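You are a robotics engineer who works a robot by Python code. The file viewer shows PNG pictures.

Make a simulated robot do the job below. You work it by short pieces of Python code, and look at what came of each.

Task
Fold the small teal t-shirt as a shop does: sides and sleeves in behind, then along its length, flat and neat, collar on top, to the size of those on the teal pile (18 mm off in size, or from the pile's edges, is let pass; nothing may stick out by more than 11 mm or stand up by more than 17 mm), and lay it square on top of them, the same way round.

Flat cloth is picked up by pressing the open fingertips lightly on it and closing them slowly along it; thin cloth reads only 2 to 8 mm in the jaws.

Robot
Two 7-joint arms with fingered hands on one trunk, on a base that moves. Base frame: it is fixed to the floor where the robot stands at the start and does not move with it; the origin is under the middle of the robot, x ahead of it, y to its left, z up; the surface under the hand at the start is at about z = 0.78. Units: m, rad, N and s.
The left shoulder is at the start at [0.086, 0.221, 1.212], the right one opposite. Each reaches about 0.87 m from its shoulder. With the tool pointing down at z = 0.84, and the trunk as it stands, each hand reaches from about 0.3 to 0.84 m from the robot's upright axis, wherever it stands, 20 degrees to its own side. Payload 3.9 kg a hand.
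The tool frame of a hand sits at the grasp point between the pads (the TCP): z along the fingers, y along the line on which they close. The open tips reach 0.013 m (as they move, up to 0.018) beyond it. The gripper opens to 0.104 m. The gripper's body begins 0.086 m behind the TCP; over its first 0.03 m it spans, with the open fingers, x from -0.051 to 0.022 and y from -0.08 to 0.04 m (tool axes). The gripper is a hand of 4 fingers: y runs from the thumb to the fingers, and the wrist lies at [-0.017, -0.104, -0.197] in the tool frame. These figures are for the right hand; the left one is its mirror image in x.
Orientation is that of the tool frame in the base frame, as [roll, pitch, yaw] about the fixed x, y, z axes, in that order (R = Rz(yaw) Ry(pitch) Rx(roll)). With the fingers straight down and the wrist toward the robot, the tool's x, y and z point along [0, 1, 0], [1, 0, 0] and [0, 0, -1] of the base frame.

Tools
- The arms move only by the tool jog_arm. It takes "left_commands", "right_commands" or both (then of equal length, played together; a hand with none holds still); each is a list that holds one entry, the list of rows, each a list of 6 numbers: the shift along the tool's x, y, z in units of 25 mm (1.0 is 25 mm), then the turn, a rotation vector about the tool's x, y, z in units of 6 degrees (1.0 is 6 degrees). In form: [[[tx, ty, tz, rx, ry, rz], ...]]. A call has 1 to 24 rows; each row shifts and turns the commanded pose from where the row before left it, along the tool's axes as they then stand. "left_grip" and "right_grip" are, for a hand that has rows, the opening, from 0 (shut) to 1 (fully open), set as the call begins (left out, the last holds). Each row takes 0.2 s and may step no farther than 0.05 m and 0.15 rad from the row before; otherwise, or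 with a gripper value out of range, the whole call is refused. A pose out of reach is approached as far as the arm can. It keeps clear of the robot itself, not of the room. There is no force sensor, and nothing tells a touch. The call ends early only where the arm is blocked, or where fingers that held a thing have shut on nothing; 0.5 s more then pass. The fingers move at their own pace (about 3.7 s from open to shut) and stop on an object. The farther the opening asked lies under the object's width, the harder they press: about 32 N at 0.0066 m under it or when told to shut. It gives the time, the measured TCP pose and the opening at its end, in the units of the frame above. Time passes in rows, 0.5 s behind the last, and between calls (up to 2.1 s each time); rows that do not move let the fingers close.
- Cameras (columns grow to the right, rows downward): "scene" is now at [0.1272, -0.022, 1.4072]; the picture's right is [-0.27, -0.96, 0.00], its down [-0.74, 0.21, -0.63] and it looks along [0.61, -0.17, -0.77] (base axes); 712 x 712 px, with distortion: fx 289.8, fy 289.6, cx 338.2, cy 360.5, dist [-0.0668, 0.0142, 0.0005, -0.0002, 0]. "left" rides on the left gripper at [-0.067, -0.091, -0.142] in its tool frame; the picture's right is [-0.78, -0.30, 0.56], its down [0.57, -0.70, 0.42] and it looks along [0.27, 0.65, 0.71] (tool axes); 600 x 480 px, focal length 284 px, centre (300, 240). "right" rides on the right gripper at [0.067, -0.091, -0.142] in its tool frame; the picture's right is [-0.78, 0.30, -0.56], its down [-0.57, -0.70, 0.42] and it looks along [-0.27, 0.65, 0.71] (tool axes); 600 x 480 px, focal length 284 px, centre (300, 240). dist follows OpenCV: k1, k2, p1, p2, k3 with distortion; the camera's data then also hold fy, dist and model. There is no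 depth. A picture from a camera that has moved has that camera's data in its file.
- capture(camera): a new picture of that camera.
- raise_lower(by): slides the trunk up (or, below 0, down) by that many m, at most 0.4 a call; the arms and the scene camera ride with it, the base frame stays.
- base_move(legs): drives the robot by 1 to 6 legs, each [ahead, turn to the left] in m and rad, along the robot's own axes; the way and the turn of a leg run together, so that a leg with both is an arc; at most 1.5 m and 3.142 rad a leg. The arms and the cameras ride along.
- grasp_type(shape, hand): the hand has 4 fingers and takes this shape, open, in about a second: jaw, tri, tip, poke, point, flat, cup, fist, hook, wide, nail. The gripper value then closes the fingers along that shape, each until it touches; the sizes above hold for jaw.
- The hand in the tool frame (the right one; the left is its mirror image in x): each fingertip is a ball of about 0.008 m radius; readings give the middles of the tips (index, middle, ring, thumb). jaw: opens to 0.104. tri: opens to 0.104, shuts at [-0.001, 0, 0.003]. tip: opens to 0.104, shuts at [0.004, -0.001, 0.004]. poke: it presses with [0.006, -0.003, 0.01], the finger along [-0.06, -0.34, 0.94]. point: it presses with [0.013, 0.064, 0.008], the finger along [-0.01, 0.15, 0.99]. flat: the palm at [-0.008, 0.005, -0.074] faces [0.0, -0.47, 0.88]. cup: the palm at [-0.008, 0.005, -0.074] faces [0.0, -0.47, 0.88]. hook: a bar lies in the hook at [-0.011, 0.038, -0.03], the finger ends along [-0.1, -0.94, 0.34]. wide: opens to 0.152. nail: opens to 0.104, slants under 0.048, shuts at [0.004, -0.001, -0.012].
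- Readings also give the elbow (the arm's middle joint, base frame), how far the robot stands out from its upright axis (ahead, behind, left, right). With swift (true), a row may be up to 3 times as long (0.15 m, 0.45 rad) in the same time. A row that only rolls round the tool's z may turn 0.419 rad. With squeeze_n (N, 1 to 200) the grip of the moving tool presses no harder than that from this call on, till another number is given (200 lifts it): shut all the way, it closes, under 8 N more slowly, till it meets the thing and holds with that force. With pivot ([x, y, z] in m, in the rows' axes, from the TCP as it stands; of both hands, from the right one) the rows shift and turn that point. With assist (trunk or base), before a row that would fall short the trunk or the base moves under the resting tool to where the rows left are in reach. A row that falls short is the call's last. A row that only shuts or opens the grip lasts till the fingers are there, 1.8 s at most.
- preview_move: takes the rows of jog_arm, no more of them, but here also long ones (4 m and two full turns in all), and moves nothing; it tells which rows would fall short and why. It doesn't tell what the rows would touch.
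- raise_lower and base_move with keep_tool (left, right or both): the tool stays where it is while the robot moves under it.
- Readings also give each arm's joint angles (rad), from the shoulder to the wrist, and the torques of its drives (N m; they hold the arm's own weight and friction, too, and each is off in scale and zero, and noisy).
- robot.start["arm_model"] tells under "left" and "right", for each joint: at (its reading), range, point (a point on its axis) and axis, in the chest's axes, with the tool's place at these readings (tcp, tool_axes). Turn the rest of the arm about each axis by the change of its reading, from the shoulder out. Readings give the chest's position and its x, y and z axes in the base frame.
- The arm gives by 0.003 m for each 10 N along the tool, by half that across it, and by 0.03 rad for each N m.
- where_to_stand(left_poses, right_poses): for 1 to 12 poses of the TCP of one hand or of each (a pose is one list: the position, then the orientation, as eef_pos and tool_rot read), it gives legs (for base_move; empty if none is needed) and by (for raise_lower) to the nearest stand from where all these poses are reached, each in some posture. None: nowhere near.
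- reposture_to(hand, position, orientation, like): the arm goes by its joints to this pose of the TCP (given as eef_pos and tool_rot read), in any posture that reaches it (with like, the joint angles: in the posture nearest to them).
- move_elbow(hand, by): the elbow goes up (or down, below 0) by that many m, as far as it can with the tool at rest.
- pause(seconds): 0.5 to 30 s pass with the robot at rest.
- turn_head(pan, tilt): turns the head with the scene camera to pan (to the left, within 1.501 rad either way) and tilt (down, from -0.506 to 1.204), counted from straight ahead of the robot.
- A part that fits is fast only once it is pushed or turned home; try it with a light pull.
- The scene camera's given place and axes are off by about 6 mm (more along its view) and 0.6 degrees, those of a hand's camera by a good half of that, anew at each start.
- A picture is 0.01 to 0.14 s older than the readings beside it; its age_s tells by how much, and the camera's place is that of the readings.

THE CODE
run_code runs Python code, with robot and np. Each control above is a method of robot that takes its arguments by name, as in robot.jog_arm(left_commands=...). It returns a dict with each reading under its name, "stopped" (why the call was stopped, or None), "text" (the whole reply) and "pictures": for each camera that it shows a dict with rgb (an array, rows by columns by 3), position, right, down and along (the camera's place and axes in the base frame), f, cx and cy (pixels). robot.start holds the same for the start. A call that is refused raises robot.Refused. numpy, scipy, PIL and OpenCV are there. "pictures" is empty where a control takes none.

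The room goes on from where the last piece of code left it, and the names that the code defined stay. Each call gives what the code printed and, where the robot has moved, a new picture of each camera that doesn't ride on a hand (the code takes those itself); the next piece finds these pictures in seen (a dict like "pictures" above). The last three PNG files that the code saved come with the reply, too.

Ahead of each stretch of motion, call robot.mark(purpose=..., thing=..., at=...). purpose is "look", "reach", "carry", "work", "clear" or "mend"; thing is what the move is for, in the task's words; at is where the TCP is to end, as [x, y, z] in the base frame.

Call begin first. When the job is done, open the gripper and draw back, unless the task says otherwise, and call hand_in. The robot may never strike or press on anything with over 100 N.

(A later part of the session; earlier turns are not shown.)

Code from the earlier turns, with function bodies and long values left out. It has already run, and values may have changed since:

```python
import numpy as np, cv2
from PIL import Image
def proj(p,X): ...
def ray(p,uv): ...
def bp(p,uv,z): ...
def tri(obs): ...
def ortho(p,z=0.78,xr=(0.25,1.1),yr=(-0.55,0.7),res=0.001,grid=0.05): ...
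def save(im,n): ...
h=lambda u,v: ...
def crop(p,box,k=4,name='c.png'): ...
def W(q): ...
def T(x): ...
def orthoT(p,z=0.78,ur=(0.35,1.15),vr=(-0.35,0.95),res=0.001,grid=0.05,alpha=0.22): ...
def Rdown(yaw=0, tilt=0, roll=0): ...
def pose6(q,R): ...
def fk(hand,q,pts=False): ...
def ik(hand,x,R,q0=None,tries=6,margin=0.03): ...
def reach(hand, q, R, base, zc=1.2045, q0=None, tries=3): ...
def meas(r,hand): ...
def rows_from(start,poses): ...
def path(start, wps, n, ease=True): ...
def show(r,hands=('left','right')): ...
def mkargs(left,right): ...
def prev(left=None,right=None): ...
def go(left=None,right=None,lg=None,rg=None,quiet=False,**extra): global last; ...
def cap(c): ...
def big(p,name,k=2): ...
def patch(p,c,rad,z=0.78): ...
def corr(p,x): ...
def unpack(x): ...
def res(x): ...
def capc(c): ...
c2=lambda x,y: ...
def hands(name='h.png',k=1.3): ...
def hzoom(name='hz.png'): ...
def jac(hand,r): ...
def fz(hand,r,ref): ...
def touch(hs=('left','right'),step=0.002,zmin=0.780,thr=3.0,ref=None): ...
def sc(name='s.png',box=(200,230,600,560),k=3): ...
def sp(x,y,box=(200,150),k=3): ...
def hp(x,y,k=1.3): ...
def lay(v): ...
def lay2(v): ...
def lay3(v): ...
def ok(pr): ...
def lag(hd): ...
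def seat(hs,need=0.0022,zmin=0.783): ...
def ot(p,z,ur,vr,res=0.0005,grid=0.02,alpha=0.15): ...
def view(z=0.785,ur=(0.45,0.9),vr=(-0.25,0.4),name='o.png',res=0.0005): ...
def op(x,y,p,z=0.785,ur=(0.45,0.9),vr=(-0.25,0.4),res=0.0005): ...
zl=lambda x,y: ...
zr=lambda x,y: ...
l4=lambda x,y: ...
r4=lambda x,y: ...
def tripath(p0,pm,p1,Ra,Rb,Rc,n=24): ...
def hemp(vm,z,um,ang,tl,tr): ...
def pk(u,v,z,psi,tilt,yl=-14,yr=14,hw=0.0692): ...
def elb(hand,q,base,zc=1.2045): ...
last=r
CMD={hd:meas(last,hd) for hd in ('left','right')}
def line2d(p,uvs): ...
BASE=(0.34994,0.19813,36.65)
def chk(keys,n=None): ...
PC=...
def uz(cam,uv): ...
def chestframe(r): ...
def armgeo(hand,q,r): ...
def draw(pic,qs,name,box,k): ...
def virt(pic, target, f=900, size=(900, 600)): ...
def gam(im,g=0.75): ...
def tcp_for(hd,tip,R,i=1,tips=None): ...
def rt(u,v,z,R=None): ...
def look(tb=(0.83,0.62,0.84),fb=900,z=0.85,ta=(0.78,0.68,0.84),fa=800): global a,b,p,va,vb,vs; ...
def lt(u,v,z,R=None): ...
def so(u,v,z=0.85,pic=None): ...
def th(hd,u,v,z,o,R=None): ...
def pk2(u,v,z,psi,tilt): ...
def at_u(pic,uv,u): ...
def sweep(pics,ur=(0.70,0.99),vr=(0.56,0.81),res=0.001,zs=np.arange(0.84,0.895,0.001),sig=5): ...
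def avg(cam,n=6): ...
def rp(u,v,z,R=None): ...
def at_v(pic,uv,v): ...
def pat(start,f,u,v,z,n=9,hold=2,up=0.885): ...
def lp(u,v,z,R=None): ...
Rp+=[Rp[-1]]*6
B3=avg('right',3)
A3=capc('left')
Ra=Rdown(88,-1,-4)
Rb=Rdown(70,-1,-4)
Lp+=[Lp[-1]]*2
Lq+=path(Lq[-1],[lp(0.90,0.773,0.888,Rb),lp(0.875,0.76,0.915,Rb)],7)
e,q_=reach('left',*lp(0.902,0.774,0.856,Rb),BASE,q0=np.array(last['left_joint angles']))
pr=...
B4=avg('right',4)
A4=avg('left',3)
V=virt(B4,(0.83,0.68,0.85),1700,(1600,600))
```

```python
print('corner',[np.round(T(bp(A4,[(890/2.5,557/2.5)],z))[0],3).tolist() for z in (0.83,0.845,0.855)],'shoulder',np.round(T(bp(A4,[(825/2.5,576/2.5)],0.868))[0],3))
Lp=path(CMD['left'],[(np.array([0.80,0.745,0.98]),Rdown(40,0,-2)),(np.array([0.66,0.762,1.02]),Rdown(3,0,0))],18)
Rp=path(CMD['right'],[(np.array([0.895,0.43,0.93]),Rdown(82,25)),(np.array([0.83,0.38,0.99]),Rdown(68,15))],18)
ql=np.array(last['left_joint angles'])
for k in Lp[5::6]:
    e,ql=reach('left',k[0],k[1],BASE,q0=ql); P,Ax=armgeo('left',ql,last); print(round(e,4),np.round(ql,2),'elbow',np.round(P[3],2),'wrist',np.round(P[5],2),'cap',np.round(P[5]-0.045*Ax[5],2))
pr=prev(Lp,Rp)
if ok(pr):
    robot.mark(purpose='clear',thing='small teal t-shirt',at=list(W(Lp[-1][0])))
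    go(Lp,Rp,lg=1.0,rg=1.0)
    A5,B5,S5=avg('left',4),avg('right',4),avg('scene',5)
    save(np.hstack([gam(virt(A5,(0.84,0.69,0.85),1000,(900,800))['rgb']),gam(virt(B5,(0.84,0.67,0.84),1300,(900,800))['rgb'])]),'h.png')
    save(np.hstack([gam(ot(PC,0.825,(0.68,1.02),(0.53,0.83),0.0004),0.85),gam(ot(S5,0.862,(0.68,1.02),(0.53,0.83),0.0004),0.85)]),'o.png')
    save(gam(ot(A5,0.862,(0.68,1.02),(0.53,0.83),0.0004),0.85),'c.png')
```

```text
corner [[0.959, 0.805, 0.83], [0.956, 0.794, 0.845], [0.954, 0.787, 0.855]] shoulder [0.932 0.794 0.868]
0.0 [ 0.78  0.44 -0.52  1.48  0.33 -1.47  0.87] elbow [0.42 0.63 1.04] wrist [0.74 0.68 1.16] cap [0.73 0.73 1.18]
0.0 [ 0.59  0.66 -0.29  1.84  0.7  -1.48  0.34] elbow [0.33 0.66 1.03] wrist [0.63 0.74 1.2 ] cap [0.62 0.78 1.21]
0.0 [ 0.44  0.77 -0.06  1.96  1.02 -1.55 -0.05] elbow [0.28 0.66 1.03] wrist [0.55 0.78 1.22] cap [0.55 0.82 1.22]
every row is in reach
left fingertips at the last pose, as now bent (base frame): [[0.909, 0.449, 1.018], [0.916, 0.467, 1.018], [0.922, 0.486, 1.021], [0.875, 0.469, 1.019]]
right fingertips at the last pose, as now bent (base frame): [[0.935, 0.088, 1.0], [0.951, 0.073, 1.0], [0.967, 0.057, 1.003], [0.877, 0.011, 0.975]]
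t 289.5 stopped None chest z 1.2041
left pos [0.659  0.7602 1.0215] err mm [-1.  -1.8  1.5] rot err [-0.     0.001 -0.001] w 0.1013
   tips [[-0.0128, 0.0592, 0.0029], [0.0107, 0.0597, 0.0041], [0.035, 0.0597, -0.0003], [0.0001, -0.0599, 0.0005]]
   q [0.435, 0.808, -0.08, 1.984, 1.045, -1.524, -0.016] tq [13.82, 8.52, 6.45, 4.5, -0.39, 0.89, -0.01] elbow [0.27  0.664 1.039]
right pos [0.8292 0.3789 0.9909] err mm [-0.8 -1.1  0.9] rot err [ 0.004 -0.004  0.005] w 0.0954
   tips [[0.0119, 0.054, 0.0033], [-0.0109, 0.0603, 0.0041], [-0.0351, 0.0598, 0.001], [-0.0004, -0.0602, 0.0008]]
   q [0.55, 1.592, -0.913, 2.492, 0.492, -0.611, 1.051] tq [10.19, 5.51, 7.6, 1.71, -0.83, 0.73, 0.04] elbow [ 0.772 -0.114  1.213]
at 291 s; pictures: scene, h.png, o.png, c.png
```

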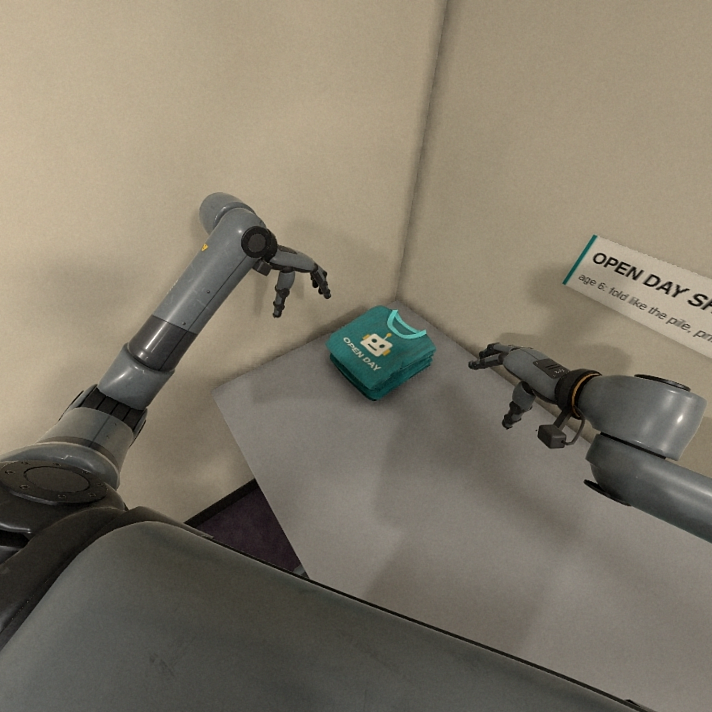

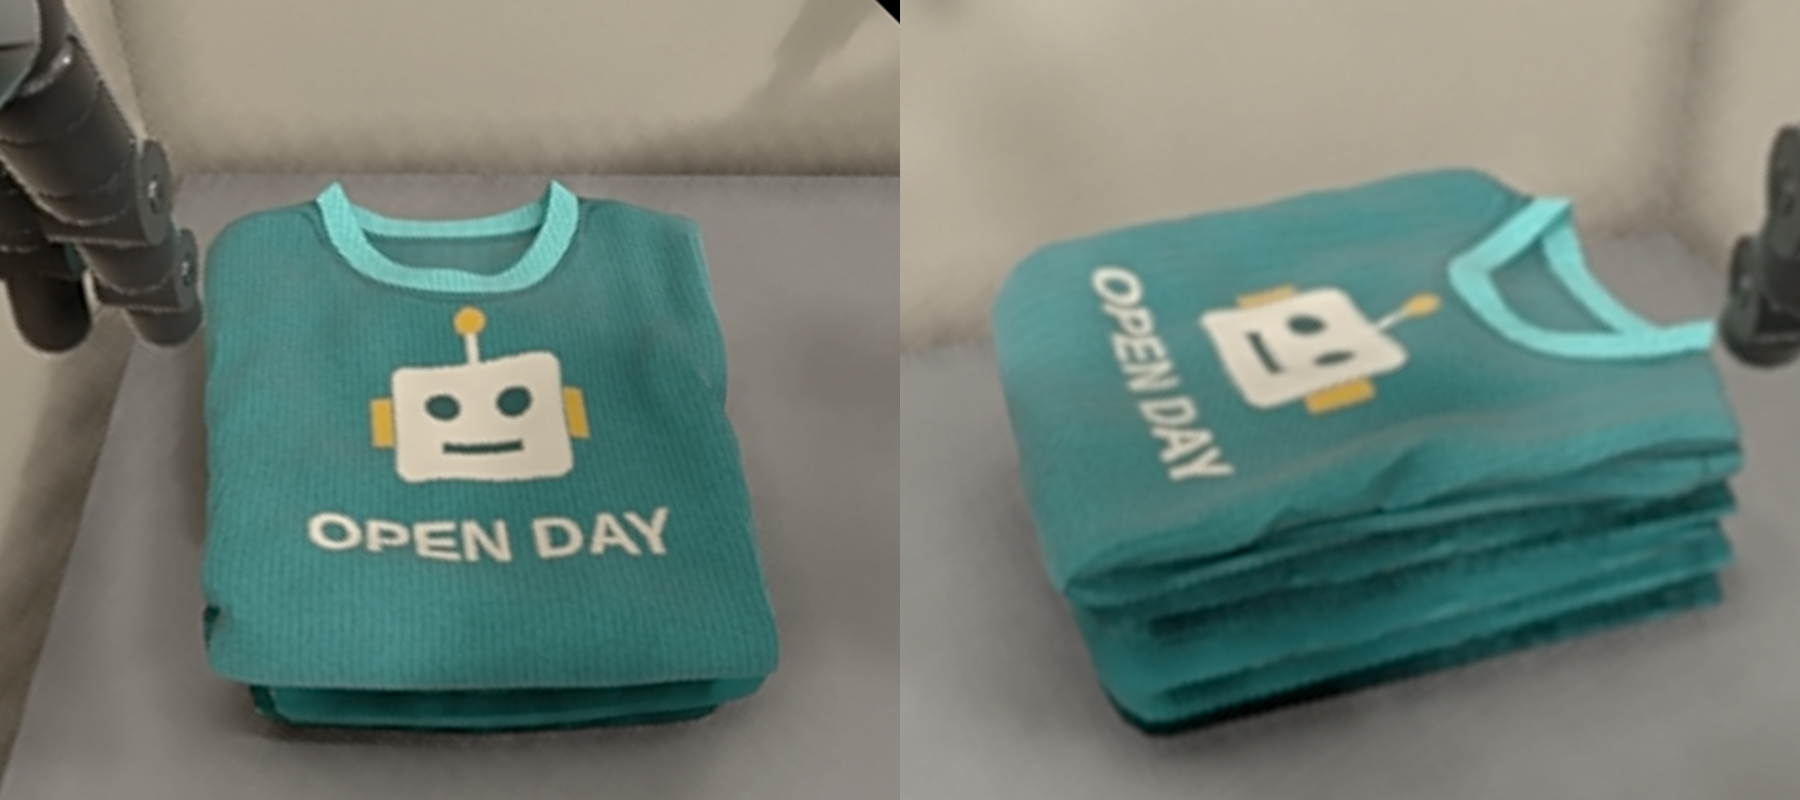

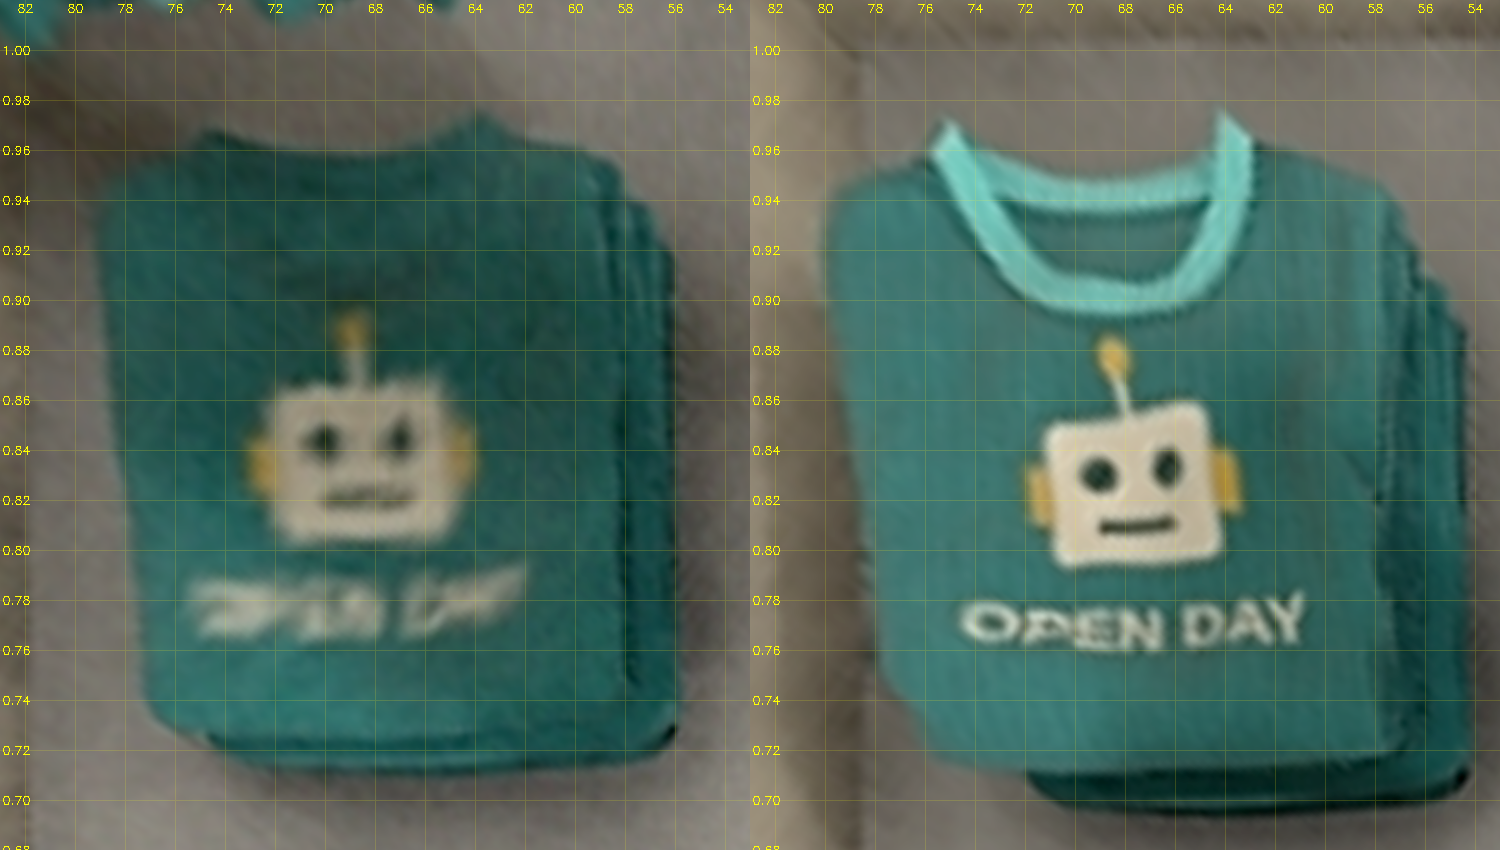

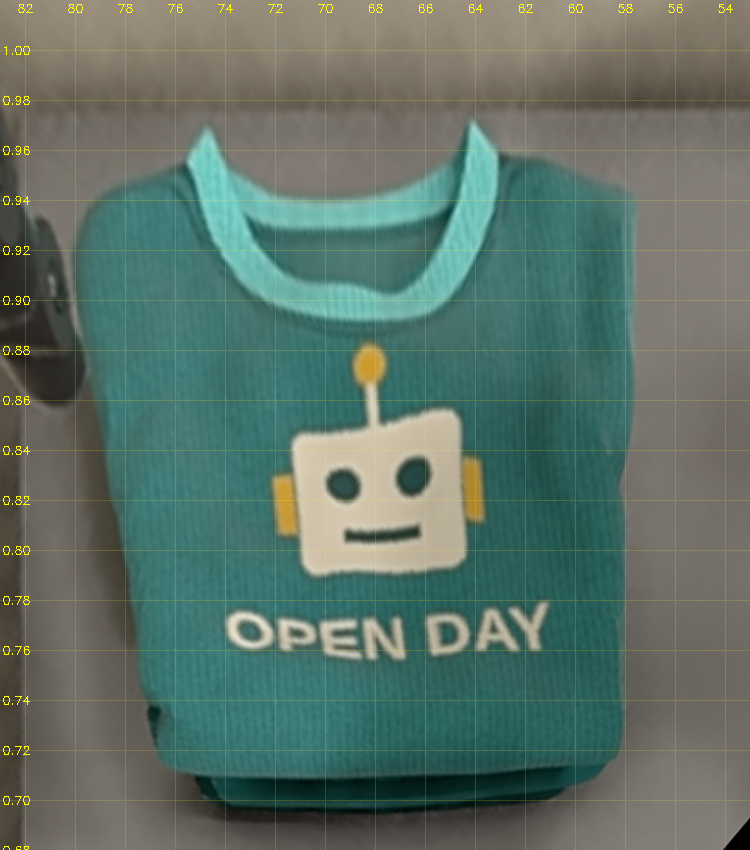

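```python
tg=(0.915,0.58,0.85)
V1=virt(A5,tg,4000,(600,600)); V2=virt(B5,tg,3000,(600,600)); V3=virt(S5,tg,6000,(600,600))
tl=(0.915,0.785,0.86)
V4=virt(A5,tl,4000,(600,600)); V5=virt(B5,tl,4000,(600,600)); V6=virt(S5,tl,6500,(600,600))
save(gam(np.vstack([np.hstack([v['rgb'] for v in (V1,V2,V3)]),np.hstack([v['rgb'] for v in (V4,V5,V6)])])),'h.png')
print([np.round(T(q['position']),3).tolist() for q in (A5,B5,S5)])
# check of the cameras against each other on the print
def cen(pic,X0,dark=True,r=0.009):
    im=orthoT(pic,X0[2],(X0[0]-0.015,X0[0]+0.015),(X0[1]-0.015,X0[1]+0.015),0.0003,0).astype(float)
    w=np.clip(im[...,0]-im[...,2]-25,0,None)
    ii,jj=np.indices(w.shape); u=X0[0]+0.015-(w*ii).sum()/w.sum()*0.0003; v=X0[1]+0.015-(w*jj).sum()/w.sum()*0.0003
    return (pic,proj(pic,W([u,v,X0[2]]))),(round(u,4),round(v,4))
obs=[cen(q,(0.876,0.683,0.864)) for q in (A5,B5,S5,A4)]; print([o[1] for o in obs]); X,e=tri([o[0] for o in obs]); print(T(X),e)
```

```text
[[0.572, 0.687, 1.162], [0.717, 0.285, 1.108], [0.433, 0.3, 1.404]]
[(np.float64(0.8718), np.float64(0.6824)), (np.float64(0.8747), np.float64(0.6902)), (np.float64(0.8749), np.float64(0.6832)), (np.float64(0.8747), np.float64(0.6837))]
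[0.87319684 0.68312488 0.86553874] [array([-1.3, -0.9]), array([-0.2,  1.5]), array([-0.4, -0.1]), array([-1.5,  2.3])]
at 291 s; pictures: h.png
```

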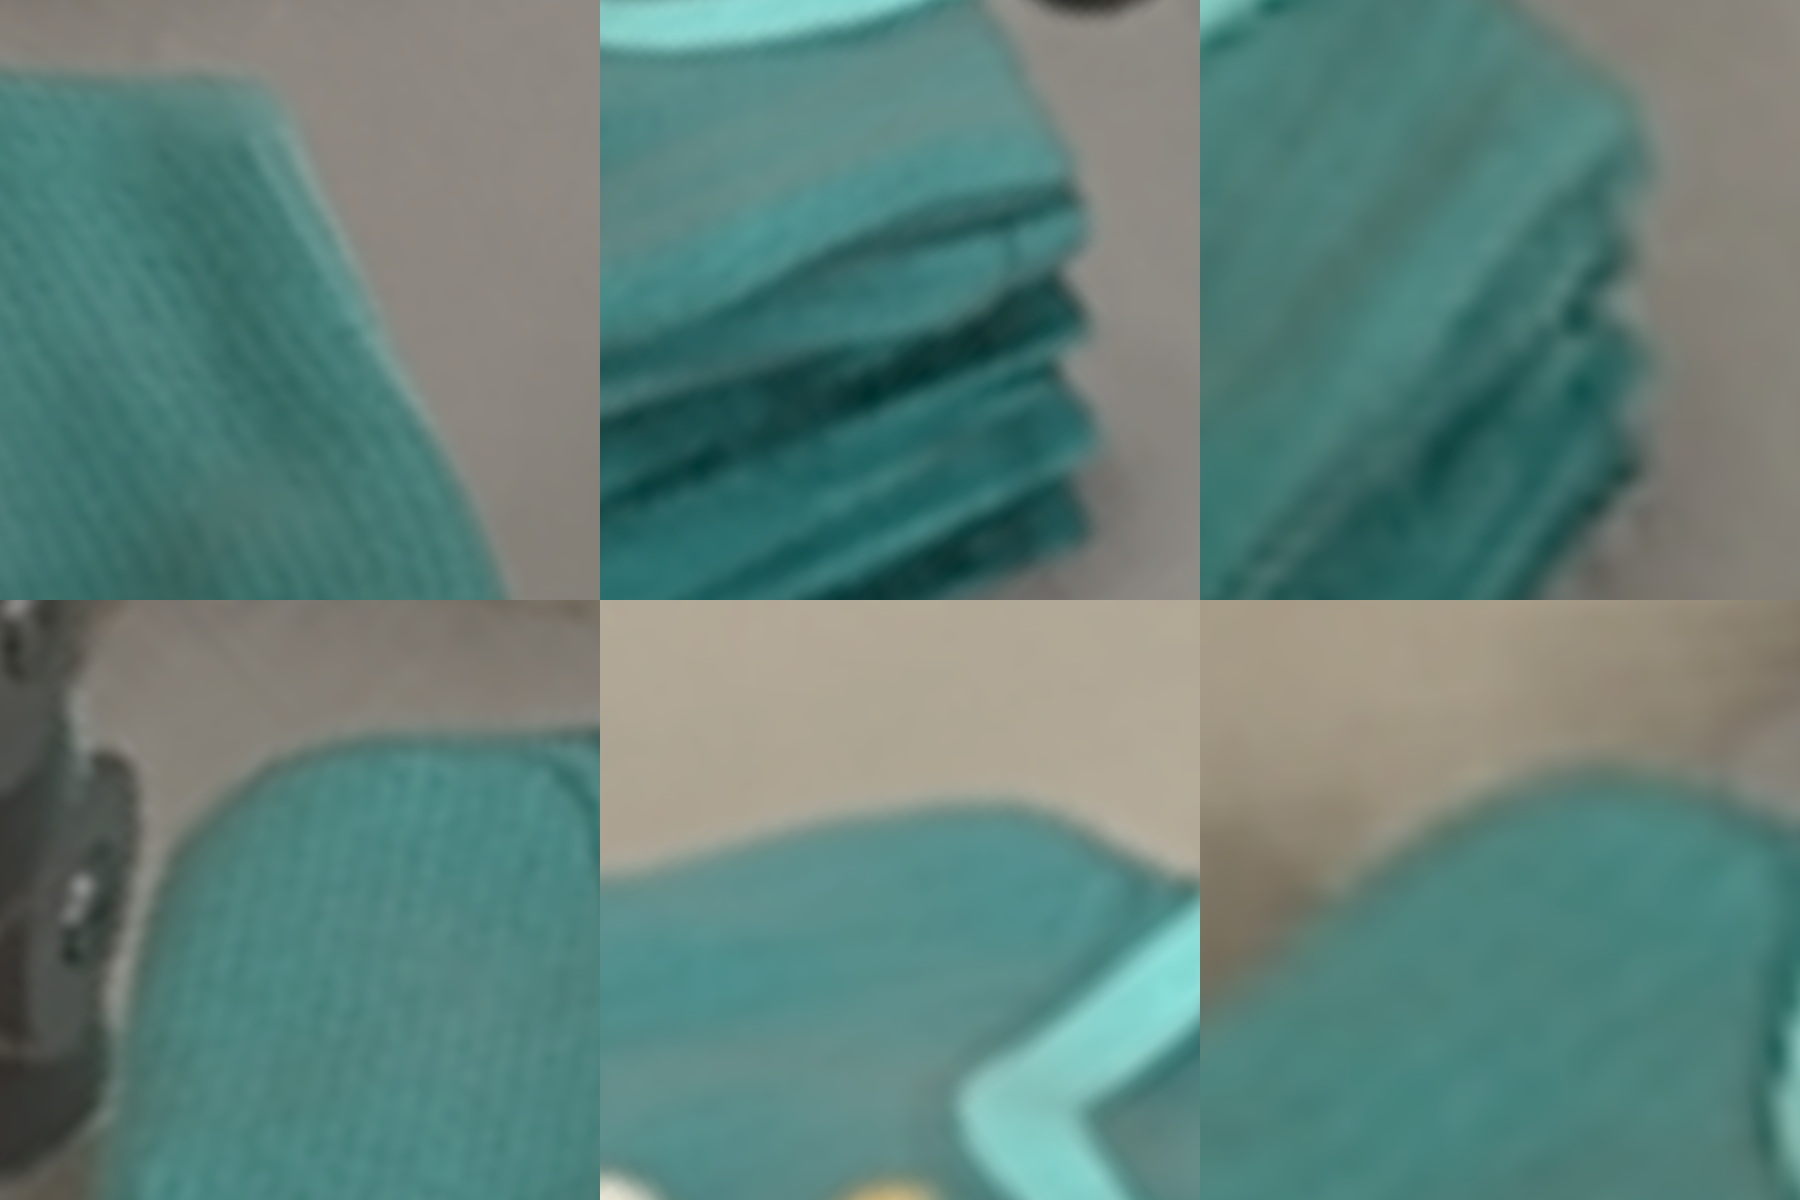

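```python
ANT=W([0.874,0.683,0.865])
def fixcam(pic,uv,X):
    q=dict(pic); d=ray(pic,[uv])[0]; d/=np.linalg.norm(d); w=X-pic['position']; q['position']=pic['position']+(w-d*(w@d)); print('shift',np.round(T(q['position']-pic['position'])*1000,1)); return q
B5c=fixcam(B5,obs[1][0][1],ANT); A5c=fixcam(A5,obs[0][0][1],ANT)
B4c=fixcam(B4,proj(B4,W(at_v(V,(1003,219),0.682))),ANT)
U=[virt(q,(0.92,0.58,0.84),f,(600,700)) for q,f in ((B4c,2400),(B5c,3000),(A5c,4000))]
save(gam(np.hstack([u['rgb'] for u in U])),'h.png')
```

```text
shift [ 1.4 -1.8 -2.2]
shift [1.6 0.7 1.6]
shift [-2.2 -0.6 -3.7]
at 291 s; pictures: h.png
```

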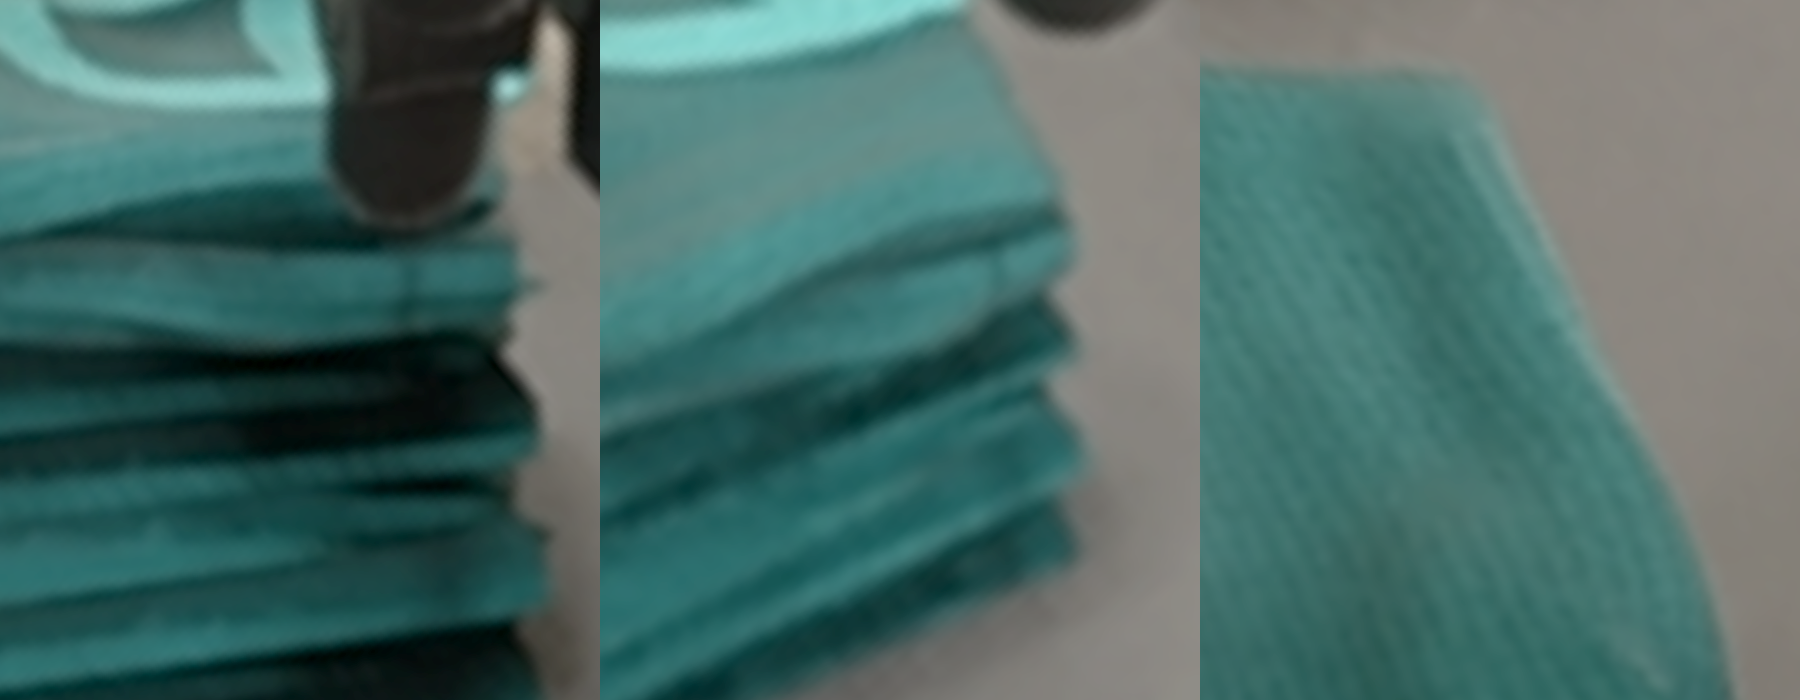

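```python
for k,o in {'hem stitch':[(U[0],(408,285)),(U[1],(397,272))],'hem corner':[(U[0],(517,275)),(U[1],(474,245))],'shoulder':[(U[0],(503,180)),(U[1],(461,200))],'pile1 hem':[(U[0],(540,435)),(U[1],(477,345))],'pile2 hem':[(U[0],(548,580)),(U[1],(484,465))],'shoulderA':[(U[0],(503,180)),(U[1],(461,200)),(U[2],(285,100))],'hem belly':[(U[0],(270,350)),(U[1],(320,340))]}.items():
    X,e=tri(o); print(k,np.round(T(X),4),np.round(np.abs(e).max(),1))
# silhouettes of the left camera, cut at likely heights
def sil(pic,z,us,side):
    im=orthoT(pic,z,(0.70,0.97),(0.55,0.82),0.0005,0).astype(float); m=(im[...,1]-im[...,0])>22
    out=[]
    for u in us:
        j=np.where(m[int((0.97-u)/0.0005)])[0]; out.append(round(0.82-(j.min() if side=='l' else j.max())*0.0005,4))
    return out
us=[0.73,0.76,0.79,0.82,0.85,0.88,0.90,0.92,0.935]
print(us); print('left ',sil(A5c,0.864,us,'l')); print('right',sil(A5c,0.862,us,'r'))
print('left scene',sil(S5,0.87,us,'l')); print('pile left scene',sil(PC,0.835,us,'l'))
```

```text
hem stitch [0.9342 0.5767 0.8494] 7.2
hem corner [0.9483 0.5762 0.8495] 5.1
shoulder [0.9436 0.5723 0.8626] 2.9
pile1 hem [0.9544 0.5821 0.8247] 4.7
pile2 hem [0.9536 0.577  0.8051] 0.6
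shoulderA [0.9443 0.5745 0.8609] 11.9
hem belly [0.9164 0.5726 0.845 ] 17.0
[0.73, 0.76, 0.79, 0.82, 0.85, 0.88, 0.9, 0.92, 0.935]
left  [np.float64(0.769), np.float64(0.775), np.float64(0.7785), np.float64(0.7845), np.float64(0.7895), np.float64(0.796), np.float64(0.799), np.float64(0.7995), np.float64(0.7945)]
right [np.float64(0.5815), np.float64(0.5815), np.float64(0.5805), np.float64(0.5815), np.float64(0.5785), np.float64(0.577), np.float64(0.577), np.float64(0.5765), np.float64(0.576)]
left scene [np.float64(0.7575), np.float64(0.771), np.float64(0.775), np.float64(0.7785), np.float64(0.784), np.float64(0.788), np.float64(0.7915), np.float64(0.791), np.float64(0.785)]
pile left scene [np.float64(0.761), np.float64(0.765), np.float64(0.7685), np.float64(0.772), np.float64(0.776), np.float64(0.778), np.float64(0.7805), np.float64(0.7805), np.float64(0.776)]
at 291 s; pictures: none, as the robot has not moved
```

```python
TL35=[[-0.009,0.026,0.004],[0.0107,0.027,0.0043],[0.031,0.026,0.0006],[0,-0.027,0.003]]
Rd=Rdown(8,-1,-4)
def ld(u,v,z,R=None):
    R=Rd if R is None else R
    return (np.array([u,v,z])-R@np.array(TL35[0]),R)
print([np.round(ld(0.922,0.643,0.86)[0]+Rd@np.array(t),4).tolist() for t in TL35])
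Lp=path(CMD['left'],[(np.array([0.79,0.71,0.975]),Rdown(6,0,-2)),ld(0.915,0.645,0.915)],17)
Rp=path(CMD['right'],[rp(0.885,0.50,0.93,Rdown(82,17,3)),rp(0.906,0.548,0.872),rp(0.907,0.560,0.859)],17)
pr=prev(Lp,Rp)
test_L=[ld(0.915,0.645,0.915),ld(0.922,0.643,0.86),ld(0.922,0.617,0.86)]; test_R=[rp(0.907,0.560,0.859),rp(0.907,0.58,0.859),rp(0.907,0.58,0.859)]
pr2=prev(path(CMD['left'],[test_L[0]],8)+path(test_L[0],[test_L[1]],3)+path(test_L[1],[test_L[2]],3),path(CMD['right'],[test_R[0]],8)+path(test_R[0],[test_R[1]],3)+[test_R[2]]*3)
```

```text
[[0.922, 0.643, 0.86], [0.9203, 0.6626, 0.8583], [0.9165, 0.6828, 0.8606], [0.8683, 0.6447, 0.8613]]
every row is in reach
left fingertips at the last pose, as now bent (base frame): [[1.118, 0.249, 0.918], [1.125, 0.271, 0.915], [1.131, 0.294, 0.917], [1.006, 0.289, 0.921]]
right fingertips at the last pose, as now bent (base frame): [[1.029, 0.199, 0.864], [1.052, 0.195, 0.864], [1.075, 0.185, 0.865], [0.999, 0.092, 0.831]]
every row is in reach
left fingertips at the last pose, as now bent (base frame): [[1.115, 0.22, 0.862], [1.121, 0.242, 0.86], [1.127, 0.266, 0.862], [1.002, 0.26, 0.866]]
right fingertips at the last pose, as now bent (base frame): [[1.037, 0.217, 0.864], [1.06, 0.213, 0.864], [1.082, 0.203, 0.865], [1.007, 0.11, 0.831]]
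at 293 s; pictures: scene
```

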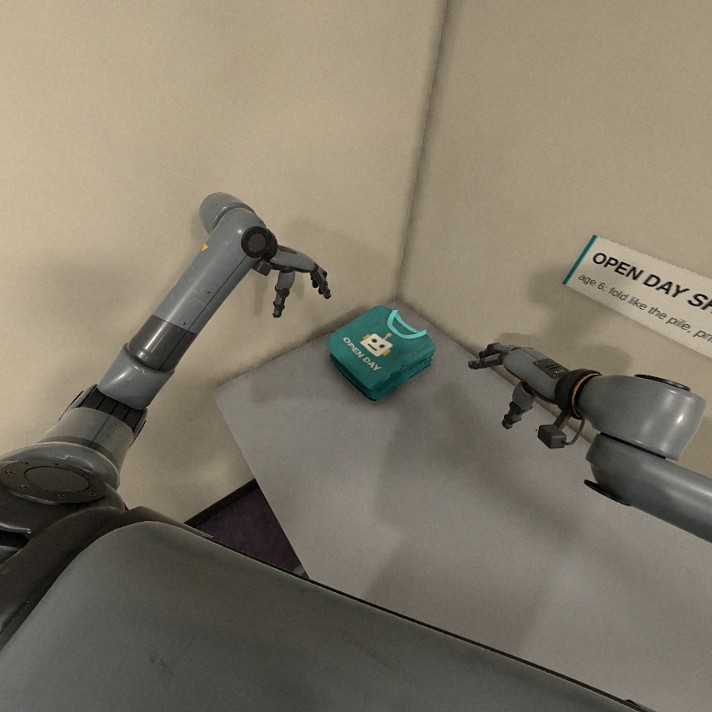

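```python
Rp=path(CMD['right'],[rp(0.885,0.50,0.93,Rdown(82,17,3)),rp(0.906,0.548,0.872),rp(0.907,0.560,0.859)],16)
Rp+=path(Rp[-1],[rp(0.906,0.581,0.859)],7)
pr=prev(None,Rp)
def state(name='o.png',z=0.863):
    global A6,S6,B6
    A6,S6,B6=avg('left',3),avg('scene',3),avg('right',2)
    save(np.hstack([gam(ot(A5,z,(0.69,1.0),(0.54,0.83),0.00045),0.85),gam(ot(A6,z,(0.69,1.0),(0.54,0.83),0.00045),0.85),gam(ot(S6,z,(0.69,1.0),(0.54,0.83),0.00045),0.85)]),name)
    save(np.hstack([gam(virt(A6,(0.88,0.64,0.86),1500,(900,600))['rgb']),gam(virt(B6,(0.87,0.60,0.855),1000,(900,600))['rgb'])]),'h.png')
if ok(pr):
    robot.mark(purpose='mend',thing='right side fold of the small teal t-shirt',at=list(W(Rp[-1][0])))
    go(None,Rp,rg=0.8); state()
```

```text
every row is in reach
right fingertips at the last pose, as now bent (base frame): [[1.036, 0.219, 0.866], [1.059, 0.214, 0.864], [1.081, 0.205, 0.865], [1.006, 0.111, 0.831]]
t 300.1 stopped None chest z 1.2039
left pos [0.6593 0.7605 1.0215] err mm [-0.7 -1.5  1.5] rot err [ 0.    -0.001  0.001] w 0.1013
   tips [[-0.0128, 0.0592, 0.0029], [0.0107, 0.0597, 0.0041], [0.035, 0.0597, -0.0003], [0.0001, -0.0599, 0.0005]]
   q [0.438, 0.808, -0.082, 1.983, 1.044, -1.524, -0.016] tq [14.78, 8.97, 6.22, 4.36, -0.21, 0.7, -0.05] elbow [0.271 0.664 1.039]
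right pos [0.8934 0.5323 0.8503] err mm [-1.7 -0.5  1.6] rot err [-0.001  0.    -0.003] w 0.0849
   tips [[0.0108, 0.0492, 0.0041], [-0.0109, 0.0487, 0.004], [-0.0338, 0.05, 0.0008], [0.0003, -0.0498, 0.0036]]
   q [1.15, 0.963, -1.531, 1.639, 1.616, -0.173, -0.155] tq [18.72, 4.9, 8.89, 0.8, -0.52, 1.19, 0.07] elbow [0.839 0.071 1.166]
at 300 s; pictures: scene, o.png, h.png
```

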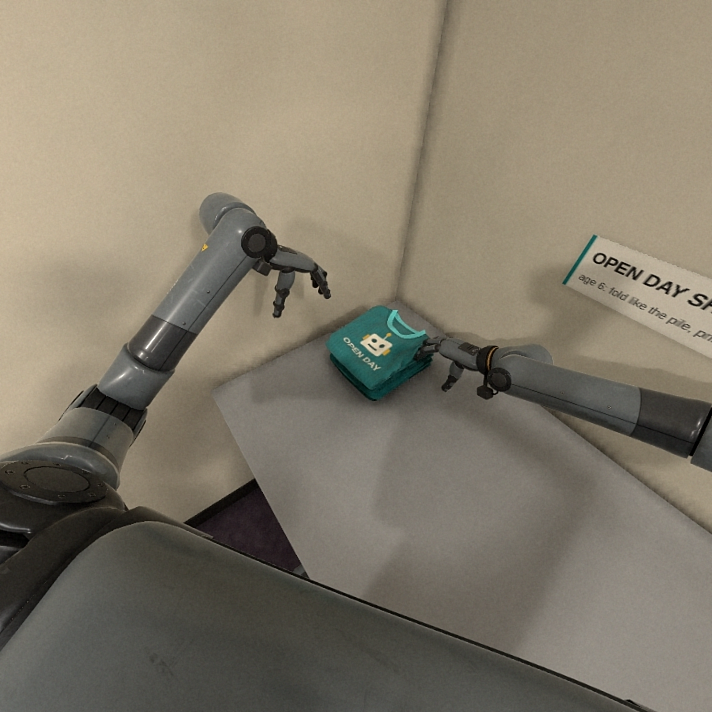

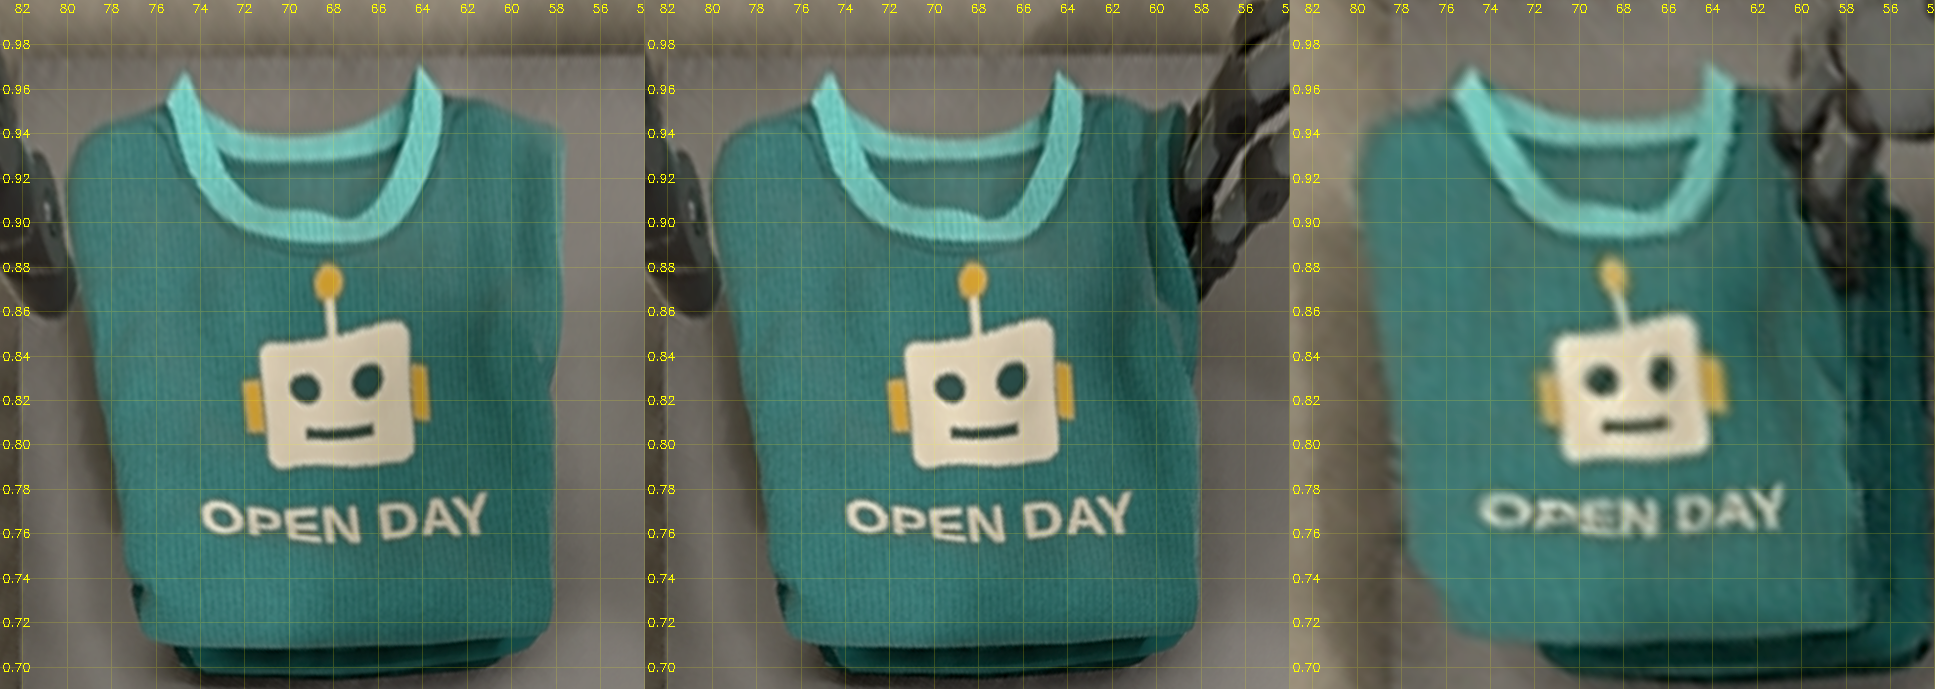

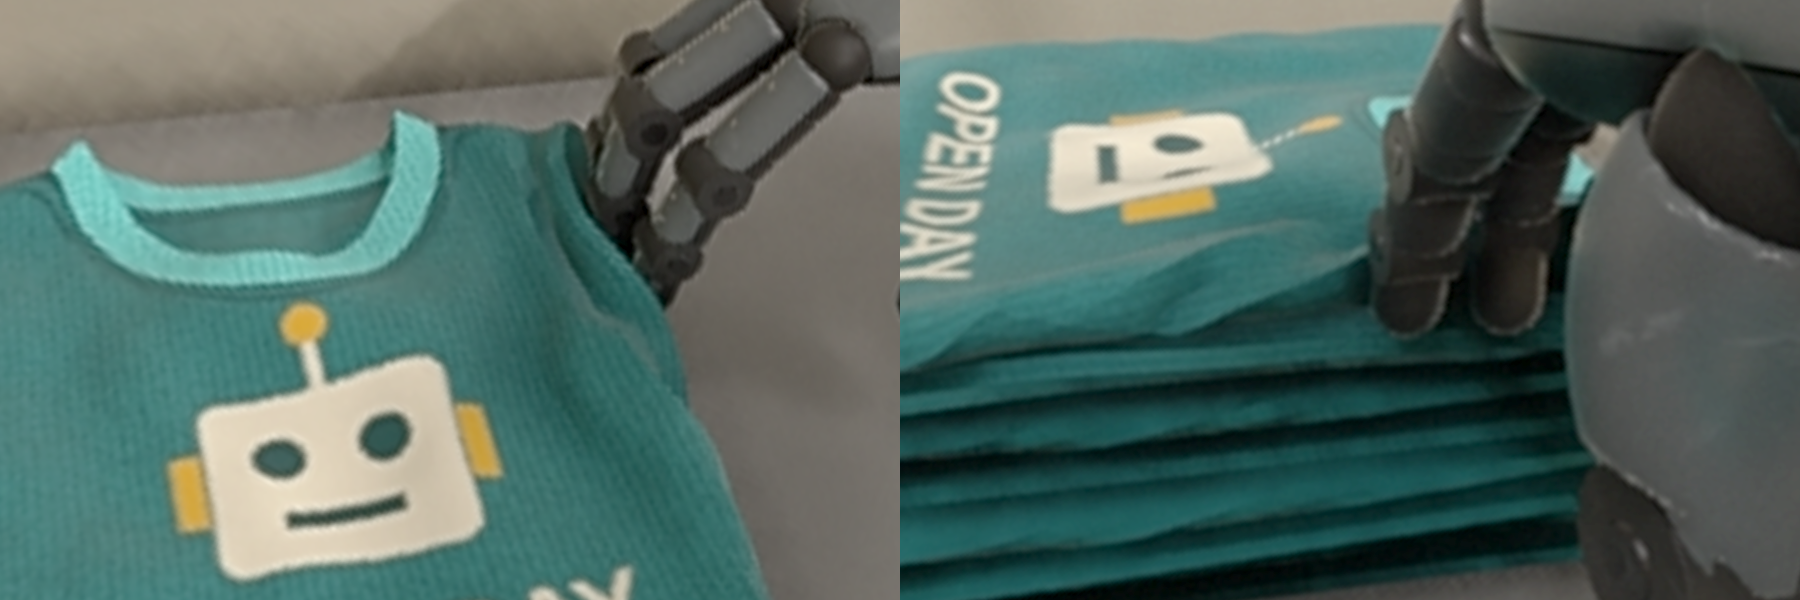

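```python
Rp=path(CMD['right'],[rp(0.907,0.555,0.863),rp(0.912,0.535,0.885,Rdown(90,22,3))],7)
pr=prev(None,Rp)
if ok(pr):
    go(None,Rp); state()
    V=virt(B6,(0.86,0.62,0.855),1300,(1500,600)); save(gam(V['rgb']),'c.png')
ql=np.array(last['left_joint angles'])
for yw,tl_,rl in [(65,-6,-14),(75,-6,-16),(80,-6,-20),(70,-8,-20)]:
    R=Rdown(yw,tl_,rl); pos=np.array([0.908,0.815,0.858])-R@np.array(TL35[1])
    e,q_=reach('left',pos,R,BASE,q0=np.array([1.05,0.1,-0.59,0.62,0.11,-1.16,1.25])); P,Ax=armgeo('left',q_,last)
    print(yw,tl_,rl,round(e,4),np.round(q_,2),np.round(P[5],3),[np.round(pos+R@np.array(t),3).tolist() for t in TL35],'knuckle',np.round(pos+R@np.array([0.04,0.06,-0.05]),3))
```

```text
every row is in reach
right fingertips at the last pose, as now bent (base frame): [[1.023, 0.168, 0.888], [1.043, 0.16, 0.887], [1.065, 0.151, 0.889], [0.997, 0.079, 0.851]]
t 302.0 stopped None chest z 1.204
left pos [0.6595 0.7604 1.0217] err mm [-0.5 -1.6  1.7] rot err [ 0.    -0.002 -0.002] w 0.1013
   tips [[-0.0128, 0.0592, 0.0029], [0.0107, 0.0597, 0.0041], [0.035, 0.0597, -0.0003], [0.0001, -0.0599, 0.0005]]
   q [0.438, 0.808, -0.082, 1.983, 1.045, -1.524, -0.016] tq [14.2, 9.05, 6.08, 4.46, -0.35, 0.78, -0.05] elbow [0.271 0.664 1.039]
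right pos [0.8982 0.4873 0.8725] err mm [-2.1 -0.6  1.3] rot err [-0.003 -0.     0.002] w 0.0853
   tips [[0.0108, 0.0492, 0.0041], [-0.0109, 0.0498, 0.0044], [-0.0338, 0.05, 0.0008], [0.0003, -0.0498, 0.0036]]
   q [1.094, 1.147, -1.499, 1.813, 1.62, -0.099, -0.201] tq [16.22, 5.01, 9.68, 1.03, -0.6, 1.13, 0.09] elbow [0.835 0.018 1.181]
65 -6 -14 0.0 [ 1.04  0.19 -0.47  0.63  0.32 -1.02  1.03] [0.809 0.744 1.063] [[0.925, 0.806, 0.863], [0.908, 0.815, 0.858], [0.889, 0.823, 0.857], [0.893, 0.763, 0.867]] knuckle [0.887 0.867 0.9  ]
75 -6 -16 0.0 [ 1.04  0.16 -0.48  0.61  0.22 -1.03  1.25] [0.817 0.73  1.061] [[0.926, 0.809, 0.864], [0.908, 0.815, 0.858], [0.888, 0.82, 0.856], [0.902, 0.761, 0.868]] knuckle [0.877 0.863 0.899]
80 -6 -20 0.0 [ 0.99  0.16 -0.46  0.68  0.16 -1.03  1.38] [0.811 0.724 1.056] [[0.926, 0.811, 0.865], [0.908, 0.815, 0.858], [0.888, 0.818, 0.855], [0.906, 0.761, 0.868]] knuckle [0.871 0.861 0.895]
70 -8 -20 0.0 [ 0.99  0.2  -0.42  0.71  0.32 -1.01  1.11] [0.797 0.75  1.059] [[0.925, 0.808, 0.865], [0.908, 0.815, 0.858], [0.889, 0.822, 0.855], [0.896, 0.763, 0.87]] knuckle [0.88  0.868 0.894]
at 302 s; pictures: scene, o.png, h.png, c.png
```

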